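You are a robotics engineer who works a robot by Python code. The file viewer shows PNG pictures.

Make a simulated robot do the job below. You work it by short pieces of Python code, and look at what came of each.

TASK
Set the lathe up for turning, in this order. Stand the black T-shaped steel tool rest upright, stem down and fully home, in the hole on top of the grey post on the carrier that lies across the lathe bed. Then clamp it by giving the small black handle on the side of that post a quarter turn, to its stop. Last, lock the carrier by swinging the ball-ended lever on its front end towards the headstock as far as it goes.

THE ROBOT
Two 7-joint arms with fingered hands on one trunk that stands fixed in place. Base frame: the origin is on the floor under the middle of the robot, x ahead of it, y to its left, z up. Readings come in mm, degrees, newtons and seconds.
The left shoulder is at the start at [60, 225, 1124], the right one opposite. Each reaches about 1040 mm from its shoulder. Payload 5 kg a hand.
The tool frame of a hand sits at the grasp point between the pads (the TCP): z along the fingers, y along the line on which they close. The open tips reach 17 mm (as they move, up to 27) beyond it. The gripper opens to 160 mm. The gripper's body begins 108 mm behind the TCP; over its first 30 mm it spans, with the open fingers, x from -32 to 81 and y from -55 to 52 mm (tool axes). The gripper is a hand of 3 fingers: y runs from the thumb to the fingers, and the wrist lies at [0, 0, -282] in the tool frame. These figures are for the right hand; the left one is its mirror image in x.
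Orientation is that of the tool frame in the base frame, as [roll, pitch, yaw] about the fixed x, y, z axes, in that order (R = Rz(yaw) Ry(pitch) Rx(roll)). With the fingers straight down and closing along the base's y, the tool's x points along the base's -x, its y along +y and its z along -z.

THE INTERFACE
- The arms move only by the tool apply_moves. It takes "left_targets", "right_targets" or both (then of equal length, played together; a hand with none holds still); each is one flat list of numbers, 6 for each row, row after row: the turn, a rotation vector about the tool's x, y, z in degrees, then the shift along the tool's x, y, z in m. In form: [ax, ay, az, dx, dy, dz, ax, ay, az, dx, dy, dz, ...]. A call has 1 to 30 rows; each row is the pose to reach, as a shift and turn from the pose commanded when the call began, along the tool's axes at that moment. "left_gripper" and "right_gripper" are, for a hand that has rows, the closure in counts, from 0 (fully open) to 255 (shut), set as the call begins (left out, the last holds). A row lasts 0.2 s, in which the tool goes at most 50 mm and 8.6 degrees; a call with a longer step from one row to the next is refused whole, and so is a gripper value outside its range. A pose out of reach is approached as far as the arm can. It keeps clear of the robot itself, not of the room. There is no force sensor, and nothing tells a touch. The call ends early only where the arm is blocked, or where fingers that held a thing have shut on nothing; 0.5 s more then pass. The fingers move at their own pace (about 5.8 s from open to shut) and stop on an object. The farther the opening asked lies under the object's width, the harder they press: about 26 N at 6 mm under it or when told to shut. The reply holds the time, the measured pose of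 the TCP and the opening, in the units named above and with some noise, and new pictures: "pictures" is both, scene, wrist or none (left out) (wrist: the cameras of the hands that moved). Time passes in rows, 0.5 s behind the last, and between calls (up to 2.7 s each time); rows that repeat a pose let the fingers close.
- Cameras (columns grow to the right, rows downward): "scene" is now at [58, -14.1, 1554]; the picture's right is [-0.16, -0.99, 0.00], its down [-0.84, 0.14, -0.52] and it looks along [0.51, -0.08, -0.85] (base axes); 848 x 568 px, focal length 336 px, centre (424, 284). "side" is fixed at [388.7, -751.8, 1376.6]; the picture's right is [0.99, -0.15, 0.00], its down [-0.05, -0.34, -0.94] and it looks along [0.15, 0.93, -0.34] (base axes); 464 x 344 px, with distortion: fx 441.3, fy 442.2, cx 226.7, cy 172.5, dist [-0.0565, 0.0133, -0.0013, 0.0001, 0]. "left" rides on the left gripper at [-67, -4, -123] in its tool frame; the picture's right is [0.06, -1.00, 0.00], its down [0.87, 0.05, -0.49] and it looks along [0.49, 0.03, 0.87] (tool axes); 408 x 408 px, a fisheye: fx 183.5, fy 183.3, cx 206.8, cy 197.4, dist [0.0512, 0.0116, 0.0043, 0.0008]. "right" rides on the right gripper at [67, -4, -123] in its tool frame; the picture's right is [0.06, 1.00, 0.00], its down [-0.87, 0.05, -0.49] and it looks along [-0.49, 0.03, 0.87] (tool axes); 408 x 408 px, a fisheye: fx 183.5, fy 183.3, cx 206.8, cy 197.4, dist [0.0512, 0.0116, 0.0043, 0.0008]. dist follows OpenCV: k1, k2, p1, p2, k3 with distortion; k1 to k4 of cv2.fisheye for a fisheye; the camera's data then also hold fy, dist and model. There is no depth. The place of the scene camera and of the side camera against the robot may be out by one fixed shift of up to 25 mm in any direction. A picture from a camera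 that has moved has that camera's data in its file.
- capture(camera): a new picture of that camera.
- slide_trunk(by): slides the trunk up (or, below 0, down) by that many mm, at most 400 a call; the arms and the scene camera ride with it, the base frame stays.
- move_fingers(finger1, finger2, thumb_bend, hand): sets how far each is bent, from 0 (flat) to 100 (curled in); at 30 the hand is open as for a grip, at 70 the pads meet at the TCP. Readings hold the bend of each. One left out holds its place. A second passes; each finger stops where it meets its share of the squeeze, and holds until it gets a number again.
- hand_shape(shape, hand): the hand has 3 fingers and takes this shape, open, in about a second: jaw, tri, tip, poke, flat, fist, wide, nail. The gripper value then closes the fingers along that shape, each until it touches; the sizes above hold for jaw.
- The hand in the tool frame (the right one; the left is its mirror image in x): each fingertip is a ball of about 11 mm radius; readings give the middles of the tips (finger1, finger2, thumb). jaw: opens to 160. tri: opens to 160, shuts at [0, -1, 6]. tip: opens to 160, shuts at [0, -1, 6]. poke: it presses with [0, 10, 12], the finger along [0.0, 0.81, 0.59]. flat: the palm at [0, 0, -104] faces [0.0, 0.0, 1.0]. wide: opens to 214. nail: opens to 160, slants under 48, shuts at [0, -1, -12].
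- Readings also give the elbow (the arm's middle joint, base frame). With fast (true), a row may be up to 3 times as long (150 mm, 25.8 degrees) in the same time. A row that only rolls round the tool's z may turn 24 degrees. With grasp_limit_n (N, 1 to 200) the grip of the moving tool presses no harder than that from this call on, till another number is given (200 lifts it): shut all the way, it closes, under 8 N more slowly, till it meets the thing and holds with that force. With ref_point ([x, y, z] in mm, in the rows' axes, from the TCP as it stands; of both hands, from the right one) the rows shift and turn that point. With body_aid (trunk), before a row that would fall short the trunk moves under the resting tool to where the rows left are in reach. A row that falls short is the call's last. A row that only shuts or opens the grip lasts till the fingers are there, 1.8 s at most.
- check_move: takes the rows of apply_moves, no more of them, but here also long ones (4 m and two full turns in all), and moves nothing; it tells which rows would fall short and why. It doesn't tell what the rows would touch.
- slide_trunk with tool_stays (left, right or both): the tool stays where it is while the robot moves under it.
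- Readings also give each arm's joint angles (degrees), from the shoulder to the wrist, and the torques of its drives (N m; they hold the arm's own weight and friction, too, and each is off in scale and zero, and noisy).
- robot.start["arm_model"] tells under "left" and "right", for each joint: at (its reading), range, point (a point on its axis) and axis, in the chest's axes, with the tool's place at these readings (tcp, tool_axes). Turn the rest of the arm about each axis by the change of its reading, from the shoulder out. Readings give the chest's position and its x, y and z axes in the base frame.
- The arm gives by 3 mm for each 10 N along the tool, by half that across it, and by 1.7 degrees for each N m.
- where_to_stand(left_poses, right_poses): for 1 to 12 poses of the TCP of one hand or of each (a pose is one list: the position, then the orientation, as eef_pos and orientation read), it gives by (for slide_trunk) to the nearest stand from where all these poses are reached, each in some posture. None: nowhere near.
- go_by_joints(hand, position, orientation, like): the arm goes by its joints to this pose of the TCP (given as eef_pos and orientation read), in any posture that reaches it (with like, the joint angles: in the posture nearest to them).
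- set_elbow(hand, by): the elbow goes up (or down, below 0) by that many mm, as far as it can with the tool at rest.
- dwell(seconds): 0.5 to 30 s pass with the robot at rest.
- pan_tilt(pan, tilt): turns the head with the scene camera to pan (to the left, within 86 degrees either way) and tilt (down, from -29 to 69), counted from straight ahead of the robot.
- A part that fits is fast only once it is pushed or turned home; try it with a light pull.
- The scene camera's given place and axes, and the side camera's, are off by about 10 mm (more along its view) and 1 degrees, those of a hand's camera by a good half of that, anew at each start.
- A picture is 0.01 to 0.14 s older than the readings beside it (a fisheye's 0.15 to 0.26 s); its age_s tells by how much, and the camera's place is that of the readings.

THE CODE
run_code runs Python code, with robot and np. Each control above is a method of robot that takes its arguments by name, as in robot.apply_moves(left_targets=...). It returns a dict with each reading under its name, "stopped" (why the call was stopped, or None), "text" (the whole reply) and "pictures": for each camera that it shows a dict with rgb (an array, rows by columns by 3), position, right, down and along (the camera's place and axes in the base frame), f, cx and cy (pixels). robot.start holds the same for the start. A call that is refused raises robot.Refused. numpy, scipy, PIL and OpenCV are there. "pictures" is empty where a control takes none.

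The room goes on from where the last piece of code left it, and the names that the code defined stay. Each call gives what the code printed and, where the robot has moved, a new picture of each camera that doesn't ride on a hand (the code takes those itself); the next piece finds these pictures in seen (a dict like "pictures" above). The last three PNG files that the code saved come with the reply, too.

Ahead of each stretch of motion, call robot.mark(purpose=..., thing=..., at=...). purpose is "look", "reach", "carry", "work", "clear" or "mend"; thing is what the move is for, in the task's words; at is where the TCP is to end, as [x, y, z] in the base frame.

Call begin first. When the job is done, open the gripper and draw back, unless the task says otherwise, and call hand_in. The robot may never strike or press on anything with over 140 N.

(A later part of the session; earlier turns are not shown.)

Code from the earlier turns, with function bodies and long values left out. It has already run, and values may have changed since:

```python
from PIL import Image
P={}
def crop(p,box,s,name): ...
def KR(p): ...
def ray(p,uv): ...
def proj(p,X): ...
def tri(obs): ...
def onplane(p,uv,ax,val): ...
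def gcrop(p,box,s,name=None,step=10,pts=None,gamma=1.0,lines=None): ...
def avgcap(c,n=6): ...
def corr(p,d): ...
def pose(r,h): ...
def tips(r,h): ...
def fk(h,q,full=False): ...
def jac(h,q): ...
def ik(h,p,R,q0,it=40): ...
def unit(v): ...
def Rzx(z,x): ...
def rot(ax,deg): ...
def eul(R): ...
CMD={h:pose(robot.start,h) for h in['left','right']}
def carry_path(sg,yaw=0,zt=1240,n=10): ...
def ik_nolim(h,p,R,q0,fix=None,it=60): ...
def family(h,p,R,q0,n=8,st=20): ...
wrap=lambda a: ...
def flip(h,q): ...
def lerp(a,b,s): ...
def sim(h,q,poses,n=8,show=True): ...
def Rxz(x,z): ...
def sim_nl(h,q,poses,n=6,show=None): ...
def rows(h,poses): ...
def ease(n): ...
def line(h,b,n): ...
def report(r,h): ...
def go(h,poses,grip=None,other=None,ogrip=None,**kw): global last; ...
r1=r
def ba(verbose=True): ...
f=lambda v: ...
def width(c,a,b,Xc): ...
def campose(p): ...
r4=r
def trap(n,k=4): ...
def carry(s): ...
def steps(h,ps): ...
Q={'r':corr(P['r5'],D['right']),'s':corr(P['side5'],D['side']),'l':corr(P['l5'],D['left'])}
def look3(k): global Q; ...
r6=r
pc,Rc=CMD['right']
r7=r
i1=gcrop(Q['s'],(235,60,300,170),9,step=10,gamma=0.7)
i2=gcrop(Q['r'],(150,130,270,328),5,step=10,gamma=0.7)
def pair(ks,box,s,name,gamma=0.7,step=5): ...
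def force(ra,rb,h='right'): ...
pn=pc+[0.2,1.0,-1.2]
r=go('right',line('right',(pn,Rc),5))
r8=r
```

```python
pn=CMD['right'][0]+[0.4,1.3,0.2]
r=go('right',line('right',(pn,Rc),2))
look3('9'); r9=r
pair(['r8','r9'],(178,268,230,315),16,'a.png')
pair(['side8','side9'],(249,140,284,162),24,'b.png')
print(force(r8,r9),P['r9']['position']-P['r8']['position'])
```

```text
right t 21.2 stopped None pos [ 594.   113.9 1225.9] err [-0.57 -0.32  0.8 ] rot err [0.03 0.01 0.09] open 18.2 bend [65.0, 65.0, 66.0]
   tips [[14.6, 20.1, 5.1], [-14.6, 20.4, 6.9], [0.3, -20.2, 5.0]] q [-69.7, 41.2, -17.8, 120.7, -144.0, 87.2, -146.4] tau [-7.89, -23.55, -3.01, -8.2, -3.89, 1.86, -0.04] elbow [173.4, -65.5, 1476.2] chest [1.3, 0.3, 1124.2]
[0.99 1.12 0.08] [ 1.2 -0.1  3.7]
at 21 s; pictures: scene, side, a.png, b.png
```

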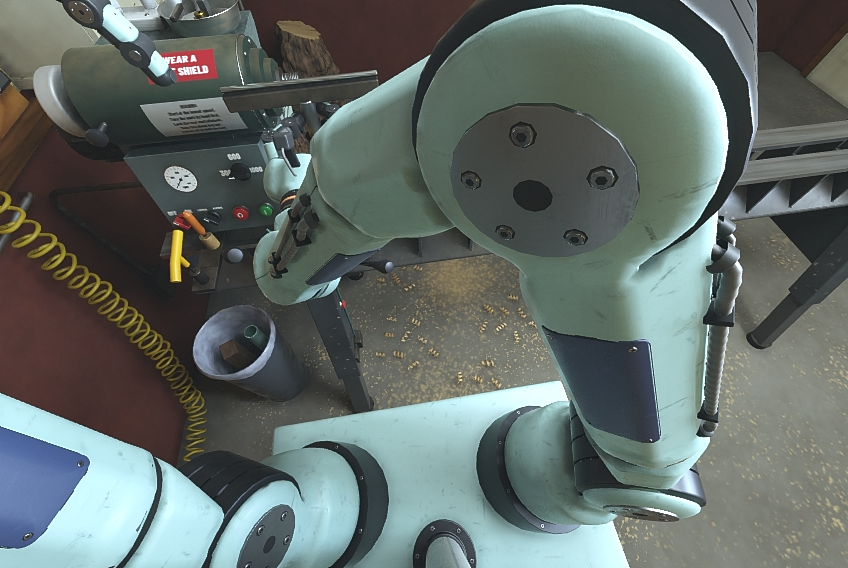

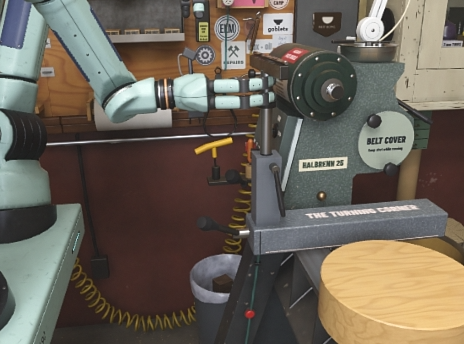

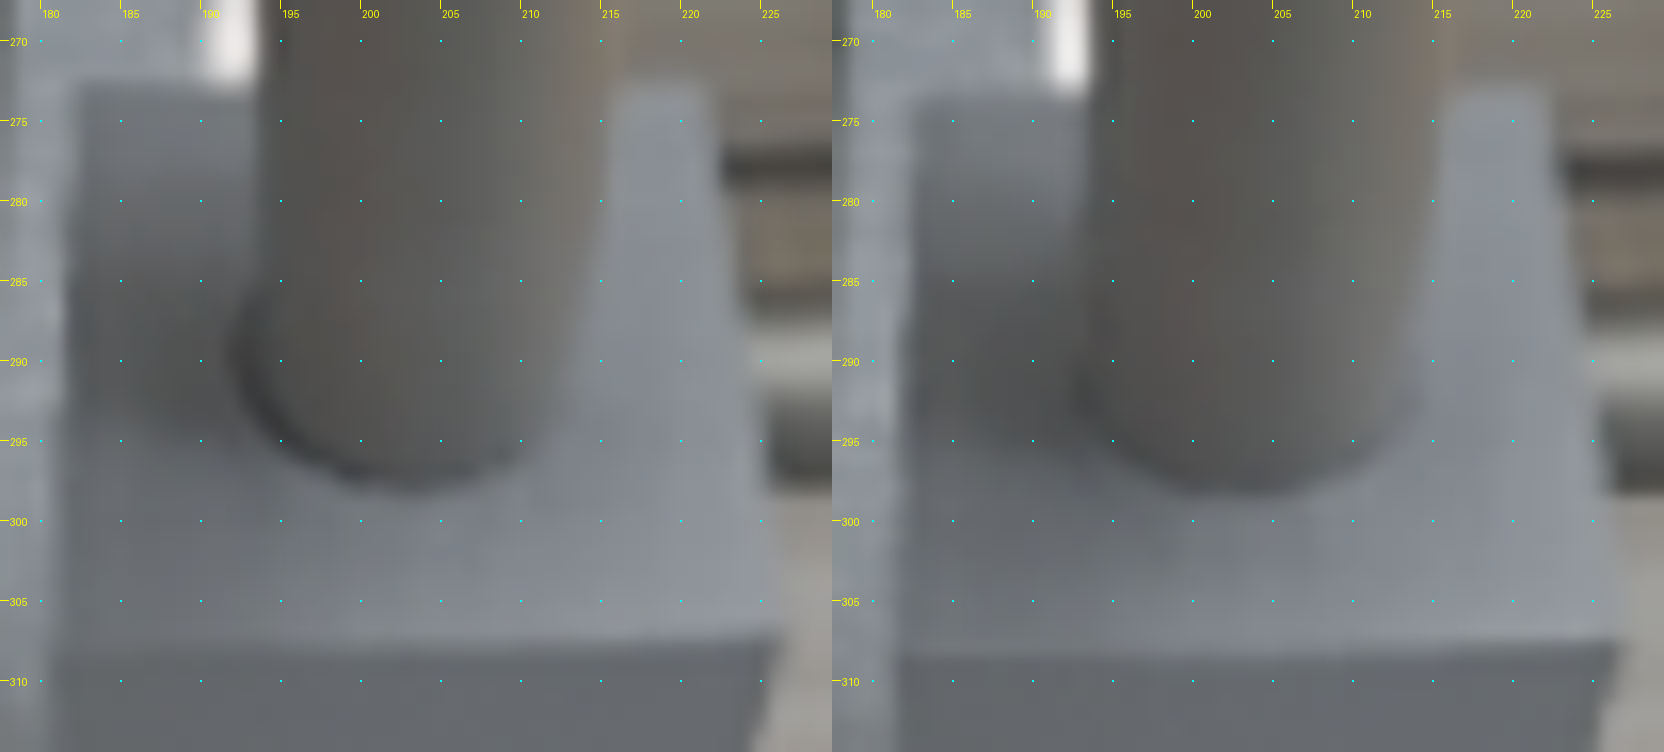

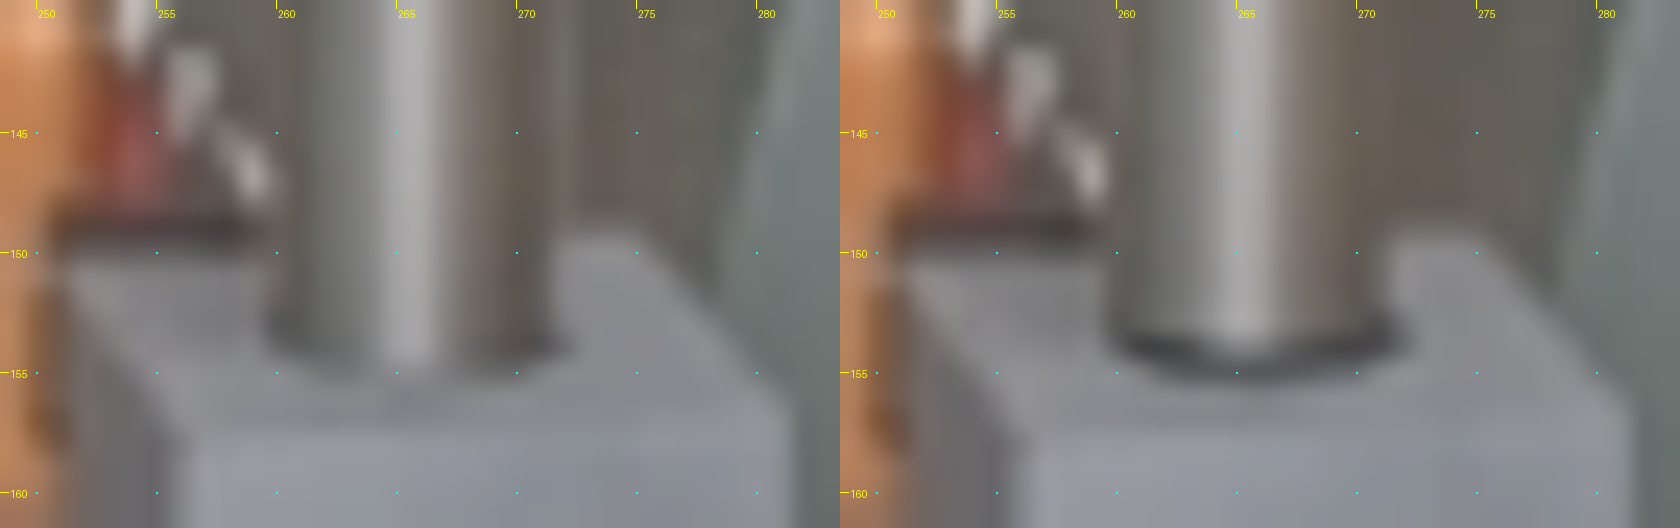

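```python
robot.mark(purpose='carry',thing='black T-shaped steel tool rest',at=[596,114,1125])
p9=CMD['right'][0].copy()
ps=[(p9+d,Rc) for d in np.array([[0.9,0.15,0],[1.4,0.25,-0.6],[1.4,0.25,-1.8],[1.4,0.25,-3.4],[1.4,0.25,-5.2],[1.4,0.25,-7]])]
r=go('right',ps)
look3('10'); r10=r
pair(['r9','r10'],(178,268,230,315),16,'a.png')
pair(['side9','side10'],(249,140,284,162),24,'b.png')
print(force(r9,r10),P['r10']['position']-P['r9']['position'])
```

```text
right t 22.6 stopped None pos [ 594.7  114.3 1222.9] err [-1.27 -0.17  4.8 ] rot err [ 0.16 -0.28  0.29] open 18.2 bend [65.0, 65.0, 66.0]
   tips [[15.3, 21.7, 6.4], [-14.6, 20.4, 6.9], [0.3, -20.2, 5.0]] q [-69.6, 41.9, -17.9, 120.5, -144.4, 87.5, -145.8] tau [-5.19, -16.24, -1.01, -4.34, -1.54, 0.2, 0.02] elbow [173.3, -60.3, 1476.0] chest [0.7, 0.1, 1125.1]
[-2.69 -1.87 13.69] [ 0.3  0.5 -4.6]
at 23 s; pictures: scene, side, a.png, b.png
```

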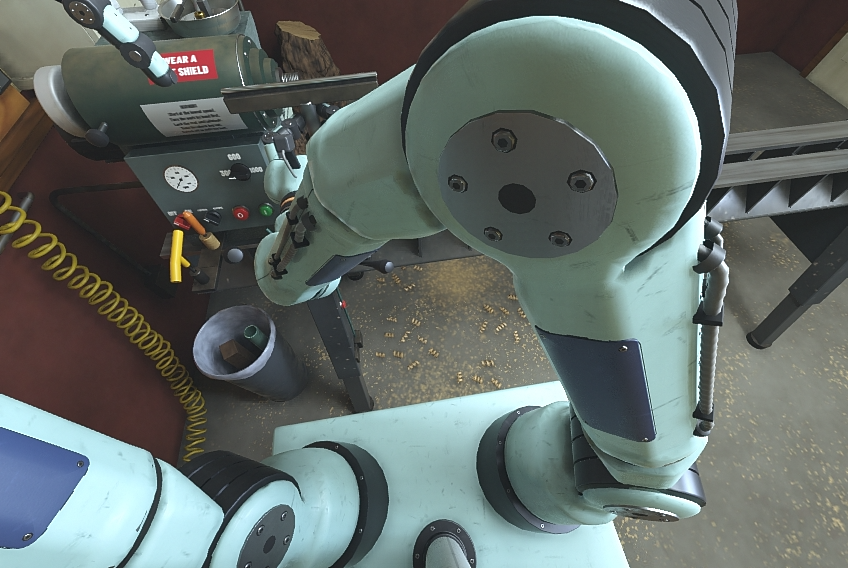

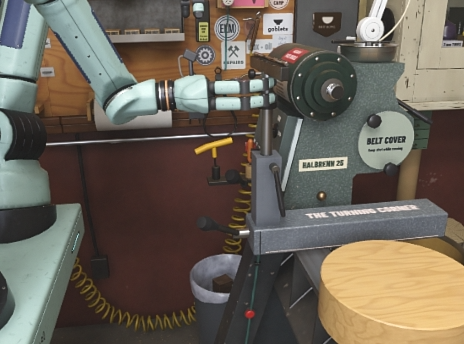

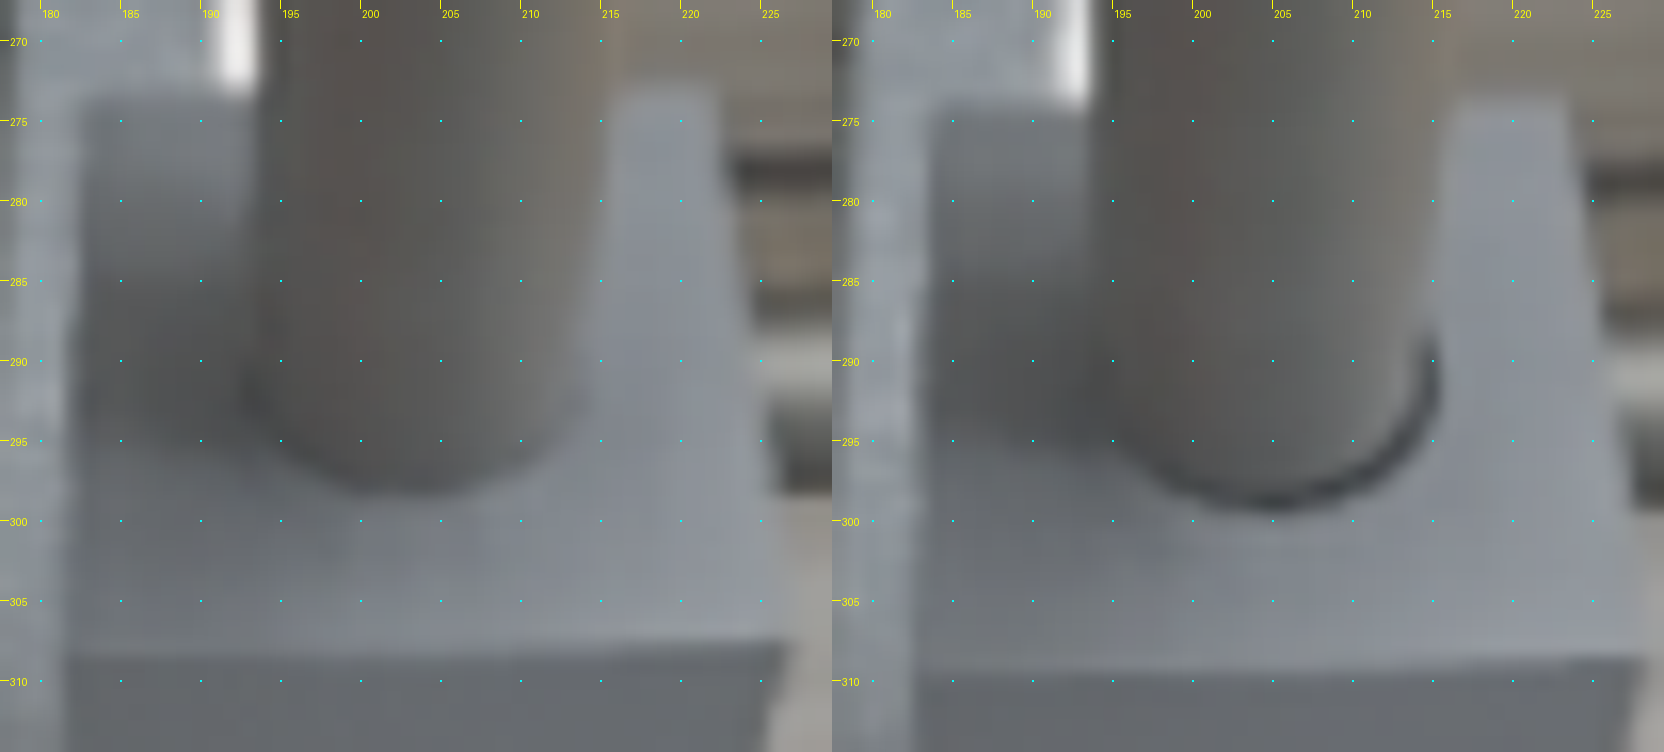

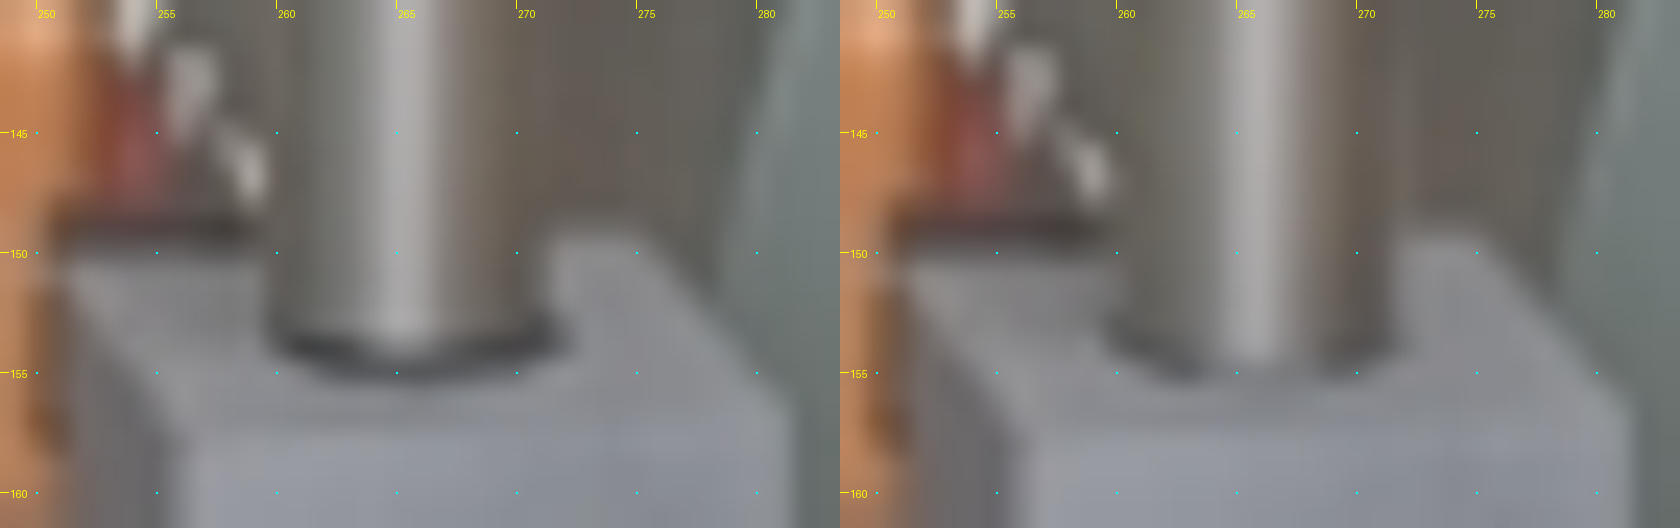

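```python
p10=CMD['right'][0].copy()
ps=[(p10+d,Rc) for d in np.array([[0,0,1.5],[-0.2,-0.3,2.7],[-0.5,-0.8,2.9],[-0.8,-1.3,2.9],[-1.0,-1.7,2.9]])]
r=go('right',ps)
look3('11'); r11=r
pair(['r10','r11'],(178,268,230,315),16,'a.png')
pair(['side10','side11'],(249,140,284,162),24,'b.png')
print(force(r9,r11),P['r11']['position']-P['r9']['position'])
```

```text
right t 23.7 stopped None pos [ 594.6  112.9 1223.2] err [-0.37  0.13  2.2 ] rot err [ 0.04 -0.19  0.29] open 17.9 bend [65.0, 65.0, 66.0]
   tips [[15.3, 21.7, 6.4], [-14.6, 20.4, 6.9], [0.3, -20.2, 5.0]] q [-69.7, 41.6, -17.9, 120.8, -144.2, 87.4, -145.9] tau [-7.1, -18.82, -1.55, -5.57, -2.46, 0.82, 0.07] elbow [173.2, -63.2, 1475.1] chest [0.8, 0.2, 1124.9]
[-0.02 -1.32  8.55] [-1.4  0.6 -3.8]
at 24 s; pictures: scene, side, a.png, b.png
```

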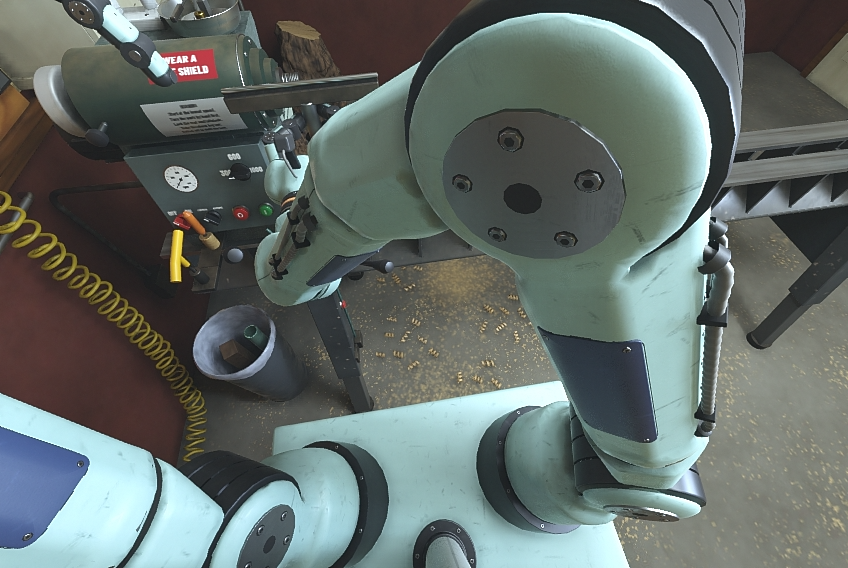

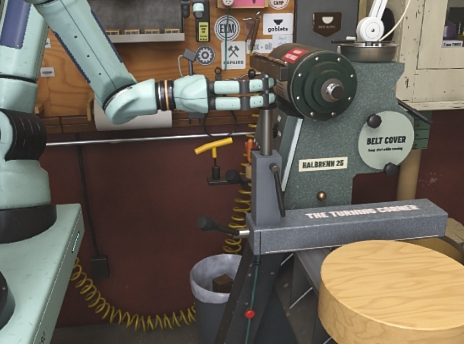

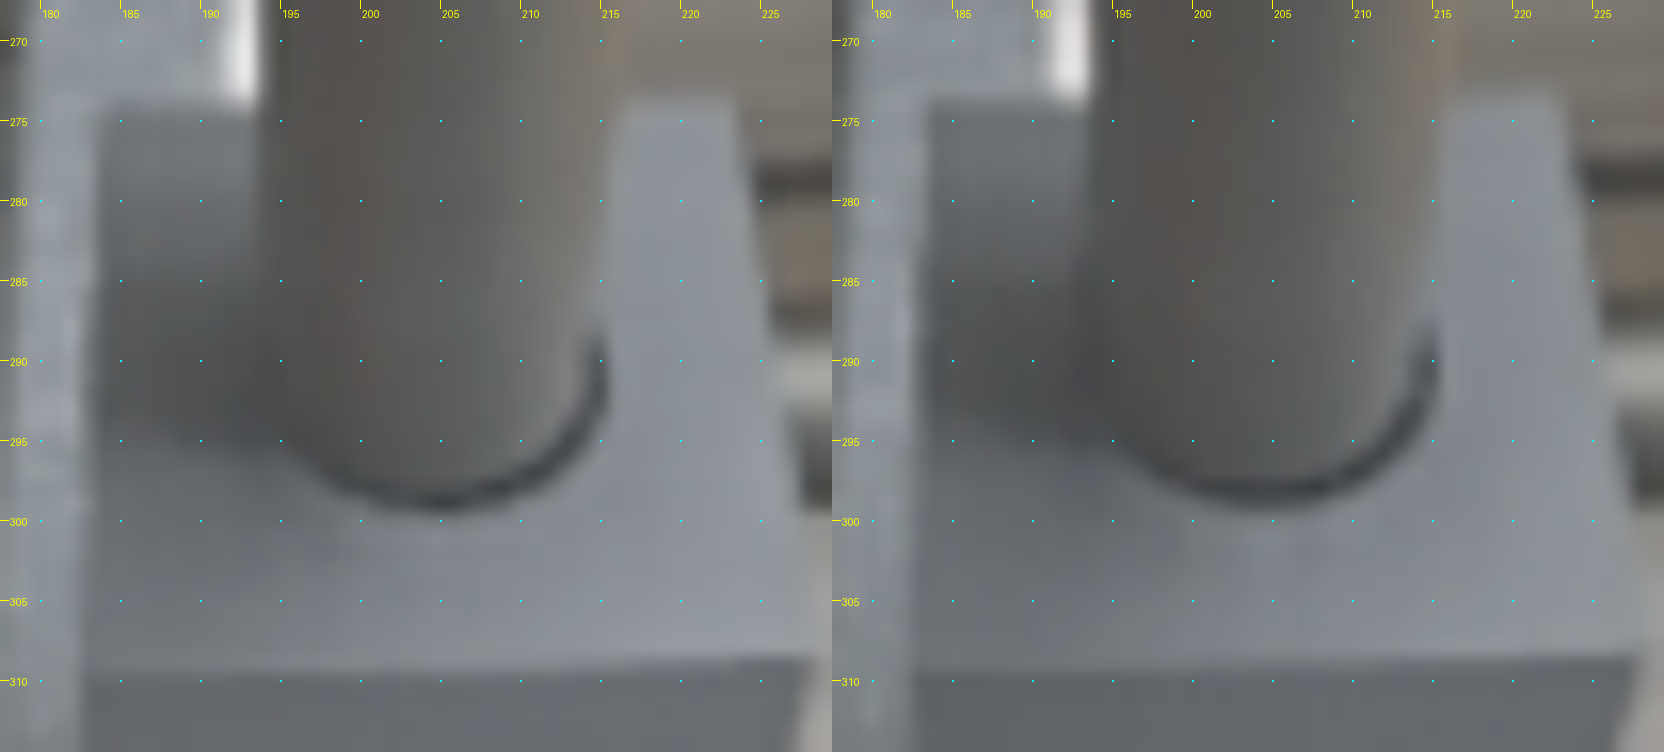

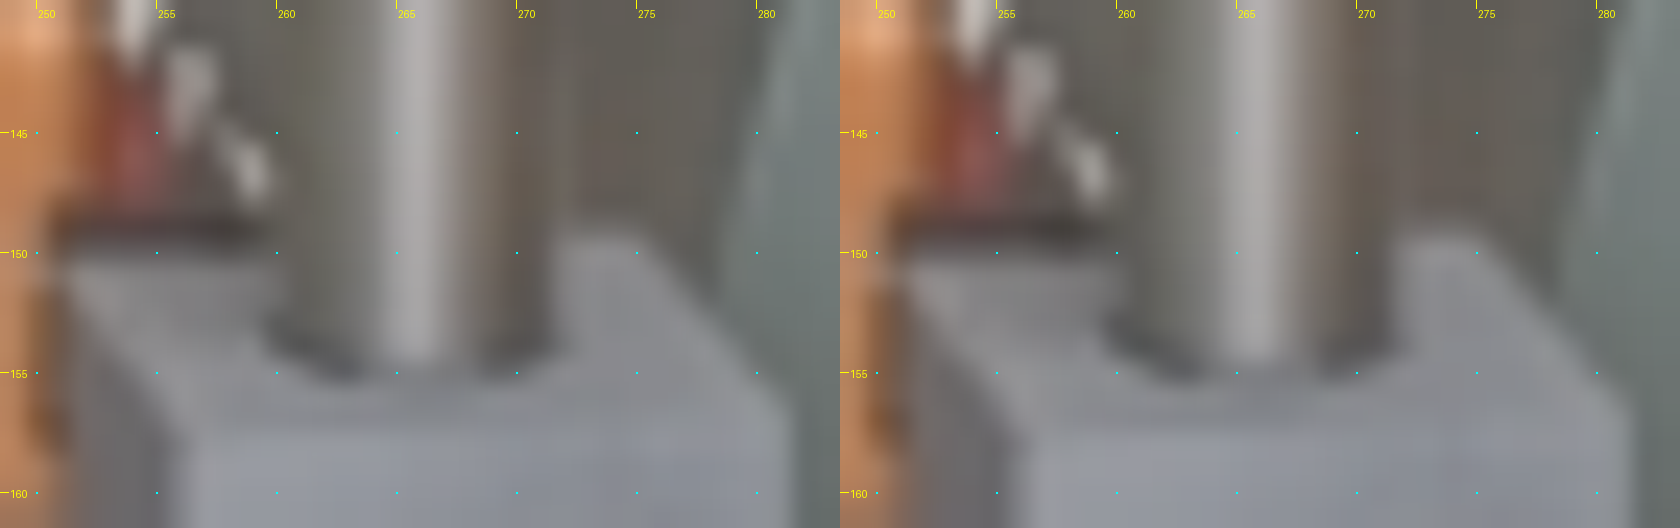

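```python
p11=CMD['right'][0].copy()
ps=[(p11+d,Rc) for d in np.array([[-0.2,-0.35,0.5],[-0.45,-0.7,0.9],[-0.7,-1.0,1.1],[-0.85,-1.25,1.1]])]
r=go('right',ps)
look3('12'); r12=r
pair(['r11','r12'],(178,268,230,315),16,'a.png')
pair(['side11','side12'],(249,140,284,162),24,'b.png')
print(force(r9,r12),P['r12']['position']-P['r9']['position'])
```

```text
right t 24.8 stopped None pos [ 594.1  110.9 1222.5] err [-0.02 -0.62  0.4 ] rot err [ 0.18 -0.18  0.19] open 17.9 bend [65.0, 65.0, 66.0]
   tips [[15.3, 21.7, 6.4], [-14.6, 20.4, 6.9], [0.3, -20.2, 5.0]] q [-69.7, 41.4, -18.0, 121.2, -144.4, 87.4, -145.6] tau [-6.83, -21.46, -2.4, -6.8, -2.81, 1.31, -0.09] elbow [175.8, -65.0, 1476.0] chest [1.1, 0.3, 1124.8]
[-0.3   0.05  4.35] [-0.9 -2.6 -2.9]
at 25 s; pictures: scene, side, a.png, b.png
```

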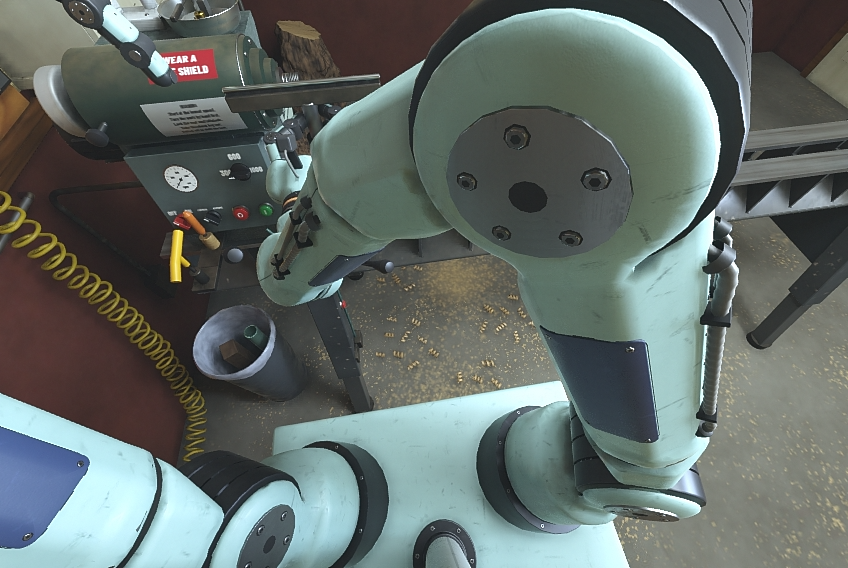

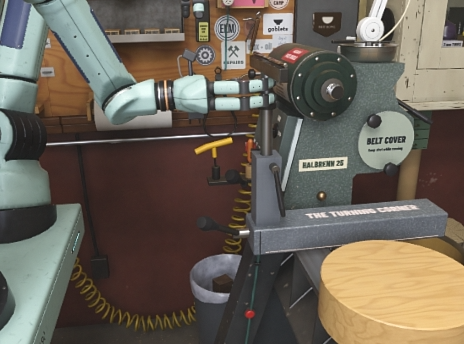

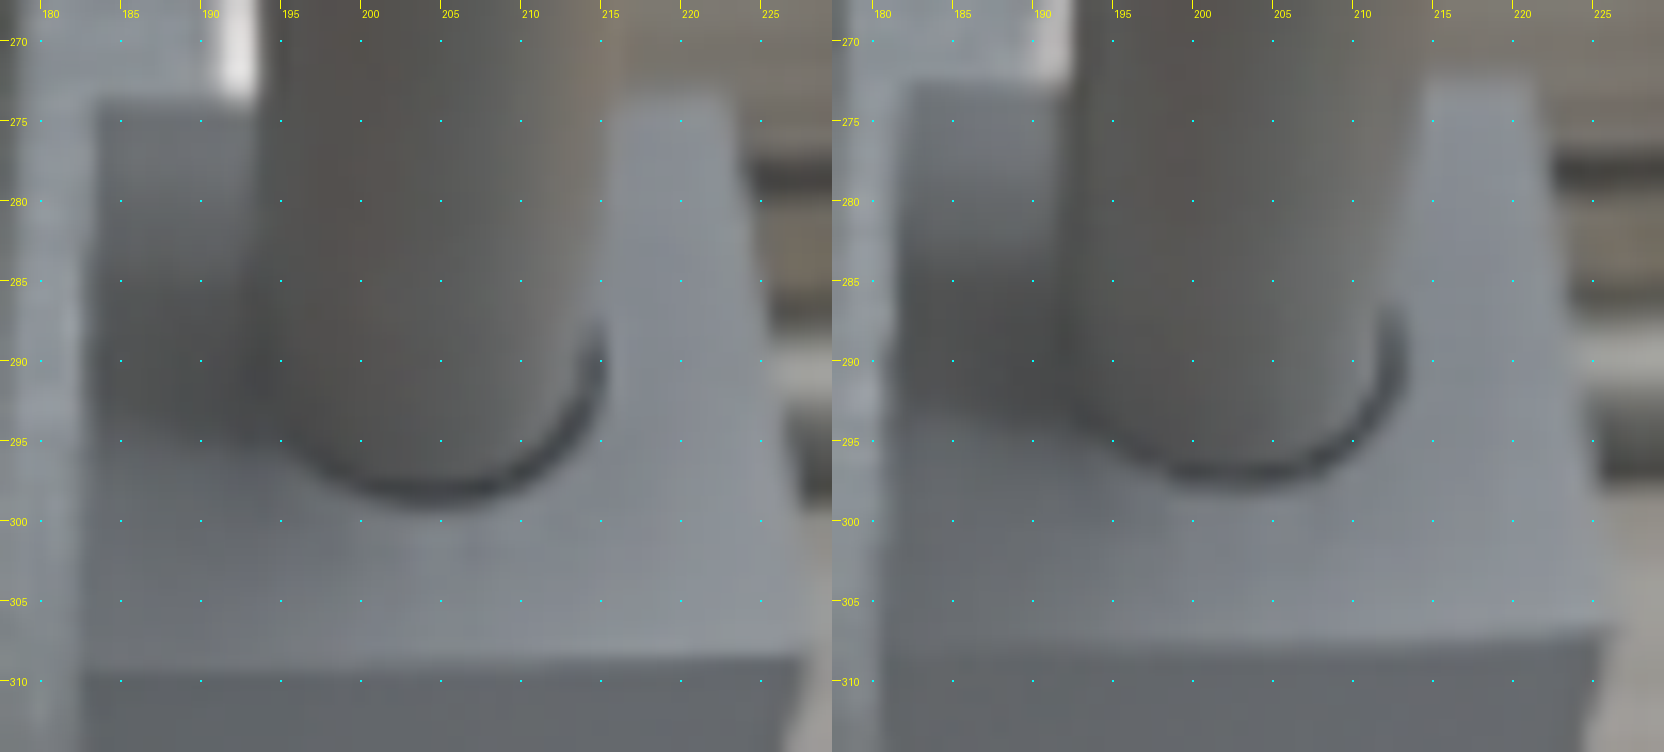

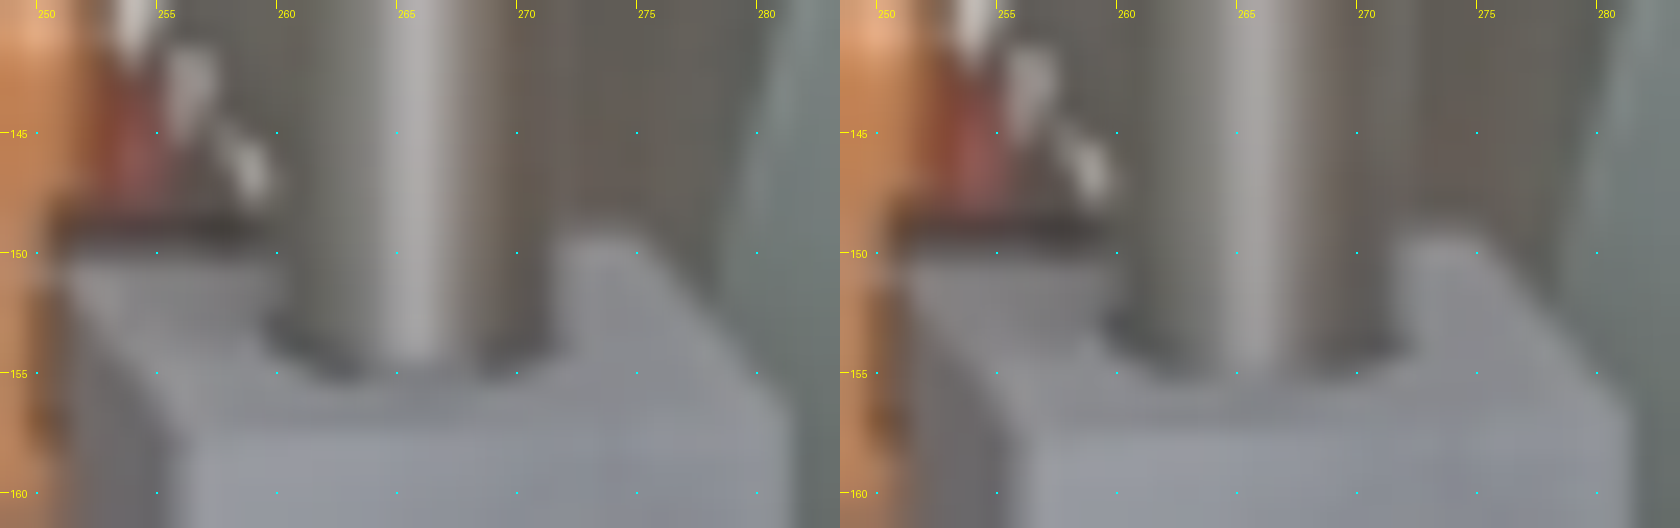

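```python
p12=CMD['right'][0].copy()
ps=[(p12+s*np.array([-1.4,-2.8,0.1]),Rc) for s in (0.2,0.45,0.7,0.9,1)]
r=go('right',ps)
look3('13'); r13=r
pair(['r12','r13'],(178,268,230,315),16,'a.png')
pair(['side12','side13'],(249,140,284,162),24,'b.png')
print(force(r9,r13),P['r13']['position']-P['r9']['position'])
```

```text
right t 25.9 stopped None pos [ 592.1  109.9 1223.3] err [-0.62  1.18  1.1 ] rot err [ 0.28 -0.07  0.1 ] open 17.8 bend [65.0, 65.0, 66.0]
   tips [[15.3, 21.7, 6.4], [-15.3, 18.9, 6.6], [0.3, -20.2, 5.0]] q [-69.8, 41.1, -18.1, 121.7, -144.5, 87.6, -145.3] tau [-6.68, -22.13, -3.39, -6.3, -3.01, 1.6, -0.04] elbow [171.2, -68.0, 1479.3] chest [1.2, 0.5, 1124.9]
[0.72 1.75 3.55] [-2.2 -4.5 -4. ]
at 26 s; pictures: scene, side, a.png, b.png
```

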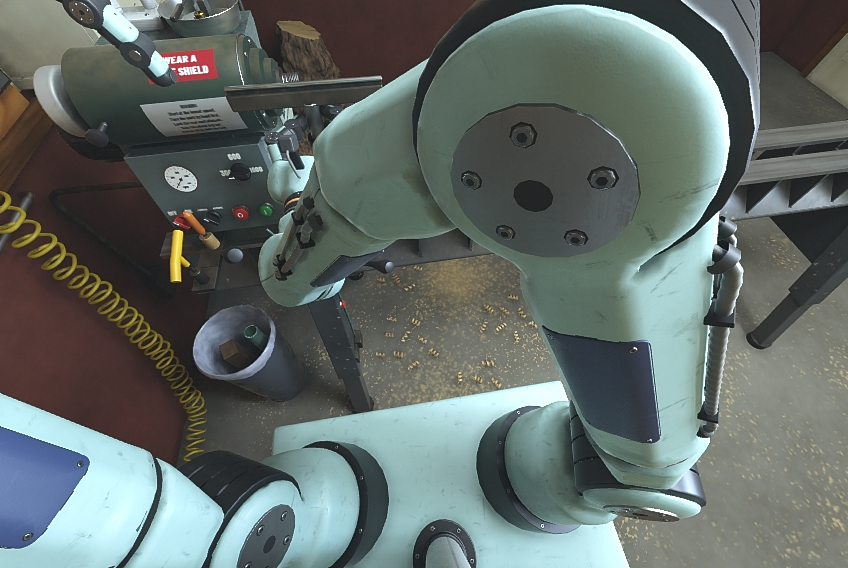

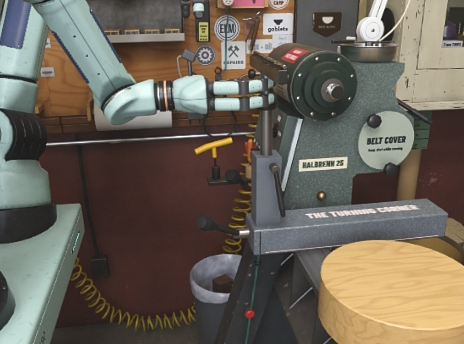

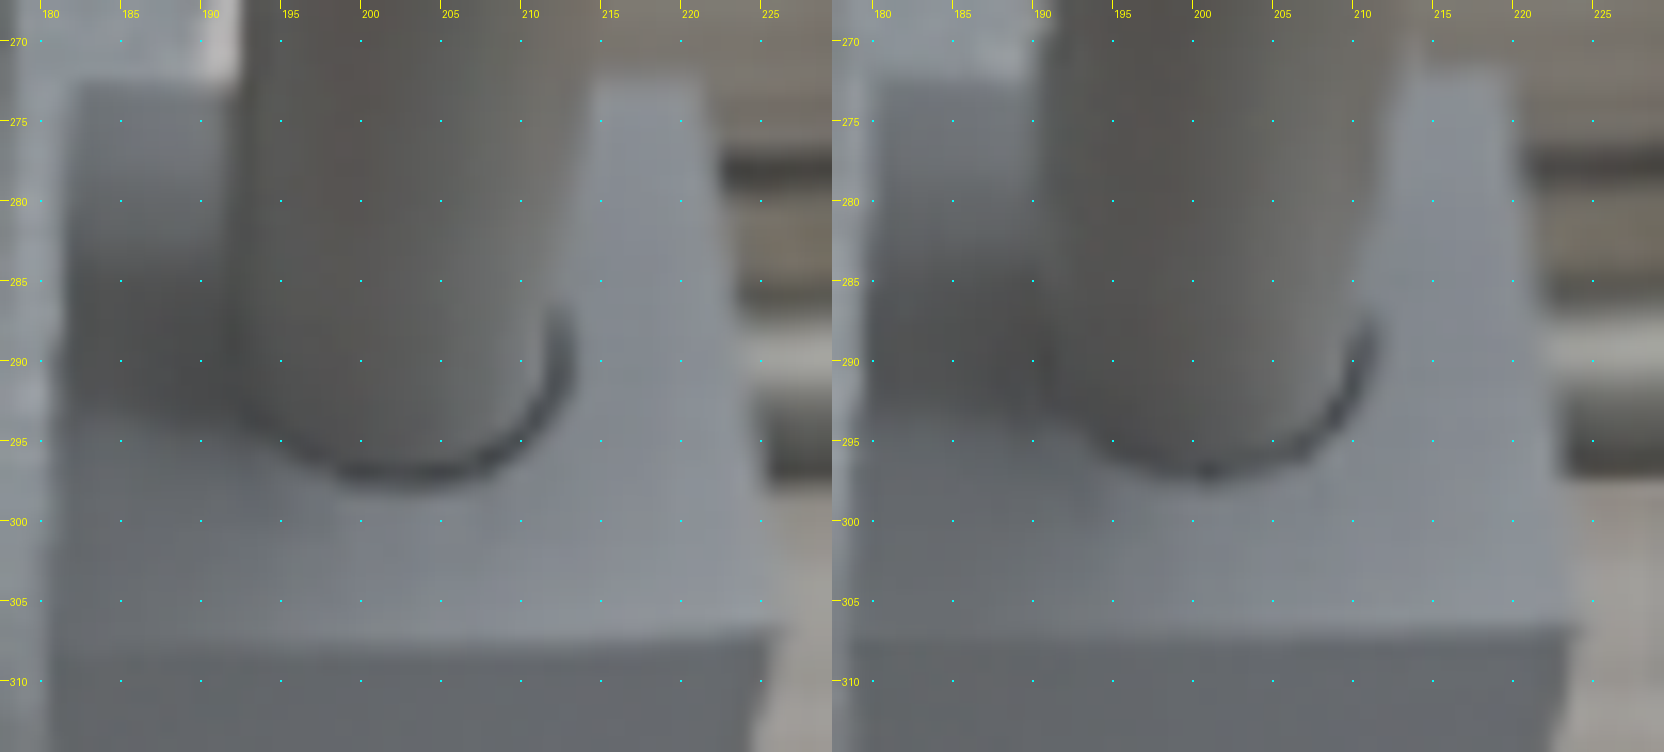

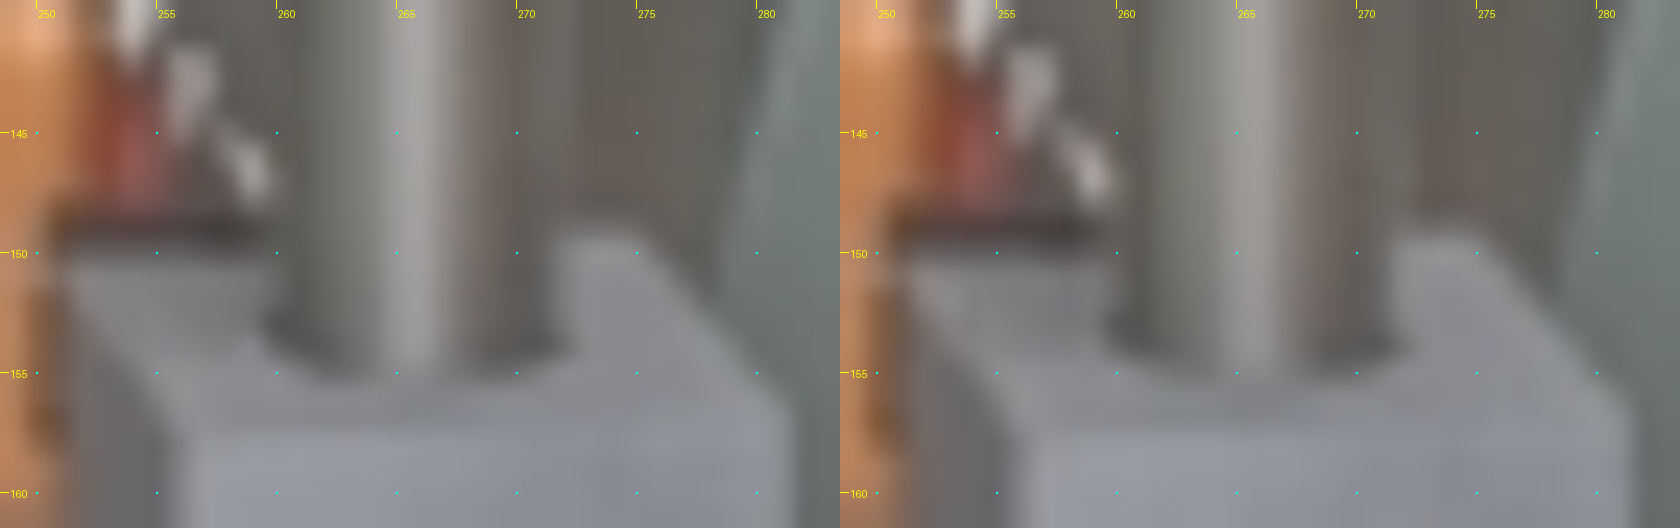

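```python
p13=CMD['right'][0].copy()
ps=[(p13+s*np.array([-0.2,-2.0,0.7]),Rc) for s in (0.3,0.6,0.85,1)]
r=go('right',ps)
look3('14'); r14=r
pair(['r13','r14'],(178,268,230,315),16,'a.png')
pair(['side13','side14'],(249,140,284,162),24,'b.png')
pair(['r9','r14'],(50,90,370,330),2.6,'c.png',step=20)
print(force(r9,r14),P['r14']['position']-P['r9']['position'])
```

```text
right t 26.9 stopped None pos [ 591.4  106.5 1222.1] err [-1.12 -0.22 -0.8 ] rot err [0.23 0.02 0.09] open 17.8 bend [65.0, 66.0, 66.0]
   tips [[15.3, 21.7, 6.4], [-15.3, 18.9, 6.6], [0.0, -21.8, 4.8]] q [-69.9, 40.8, -18.2, 122.2, -144.6, 87.6, -145.3] tau [-8.42, -23.4, -3.39, -8.24, -3.77, 2.07, -0.09] elbow [171.5, -69.2, 1478.8] chest [0.5, 1.0, 1124.7]
[ 0.66  0.22 -0.25] [-2.5 -8.  -4.5]
at 27 s; pictures: scene, side, a.png, b.png, c.png
```

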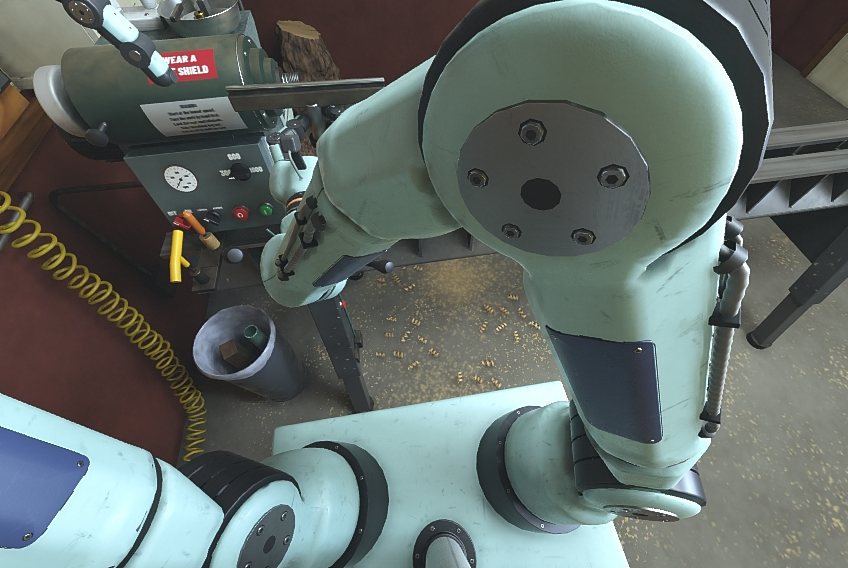

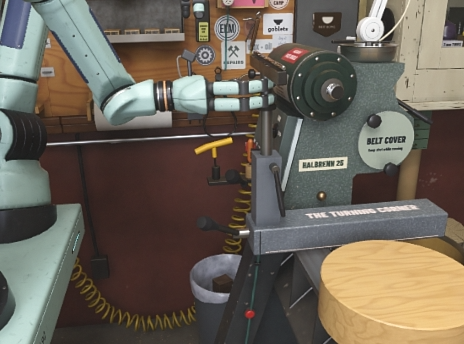

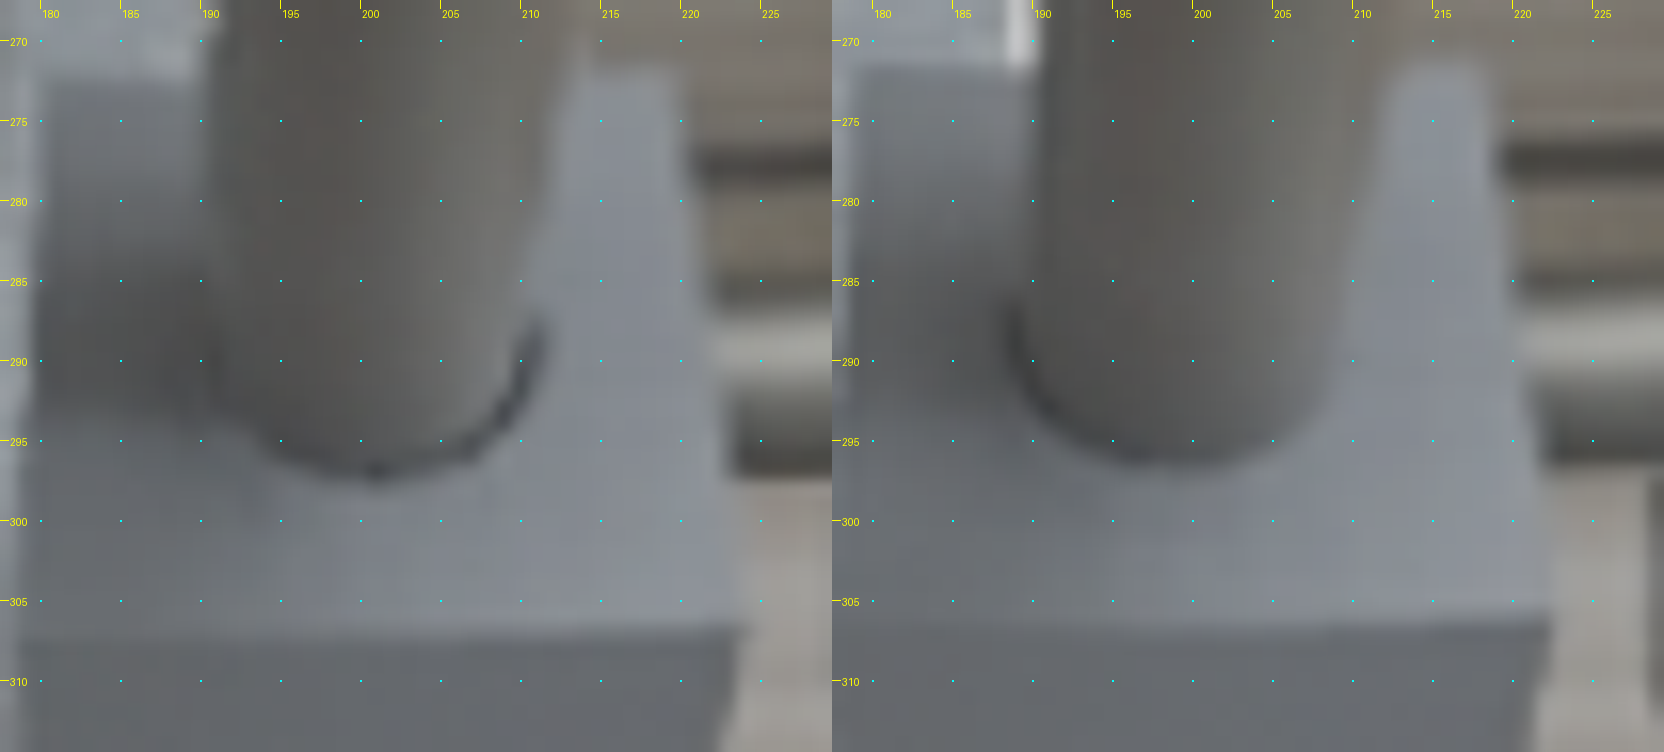

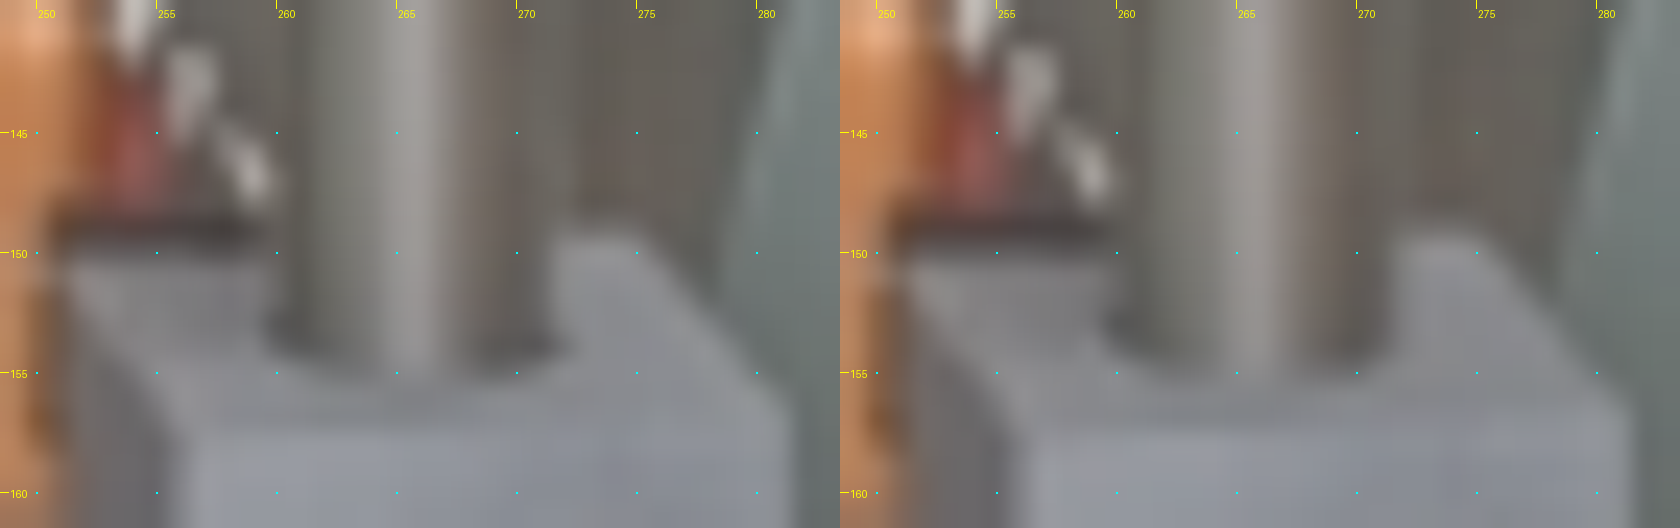

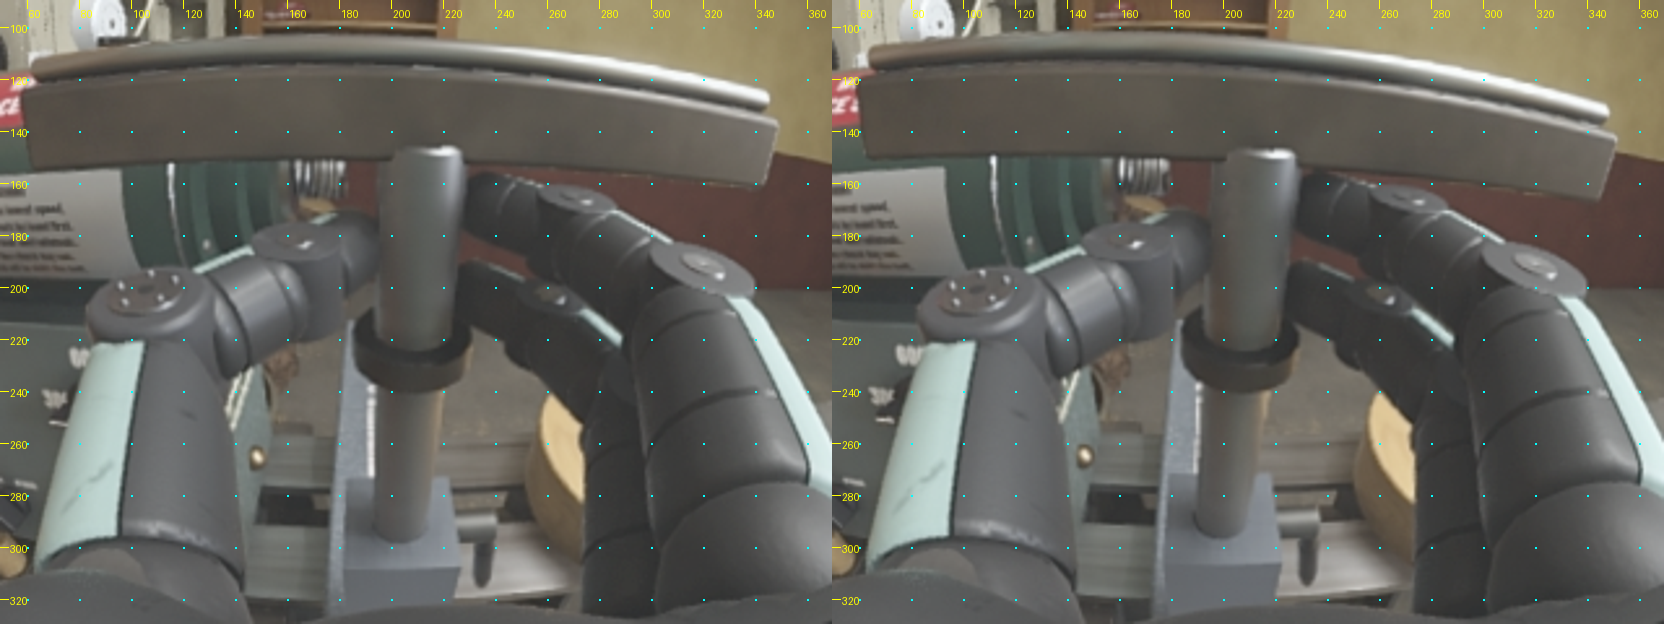

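```python
p14=CMD['right'][0].copy(); cen=pc+[1.2,1.3,0]; dl=(cen-p14)*[1,1,0]
ps=[(p14+f*dl+[0,0,-d],Rc) for f,d in [(0.03,1.2),(0.2,3.2),(0.45,6),(0.75,10),(0.95,15),(1,20),(1,24),(1,26)]]
r=go('right',ps)
look3('15'); r15=r
pair(['r14','r15'],(50,90,370,330),2.6,'c.png',step=20)
print(force(r9,r15),P['r15']['position']-P['r9']['position'])
```

```text
right t 28.9 stopped None pos [ 595.2  113.4 1195.5] err [ 0.03  0.18 -1.4 ] rot err [-0.34  0.04  0.18] open 17.8 bend [65.0, 65.0, 66.0]
   tips [[15.3, 19.8, 6.0], [-15.3, 18.9, 6.6], [0.4, -20.2, 4.5]] q [-69.4, 44.6, -18.2, 121.7, -145.2, 88.6, -142.9] tau [-10.39, -24.35, -2.69, -8.32, -3.72, 2.02, 0.21] elbow [181.1, -47.4, 1465.2] chest [0.5, 0.9, 1124.8]
[ 4.82  0.21 -2.24] [  0.2   0.6 -30.2]
at 29 s; pictures: scene, side, c.png
```

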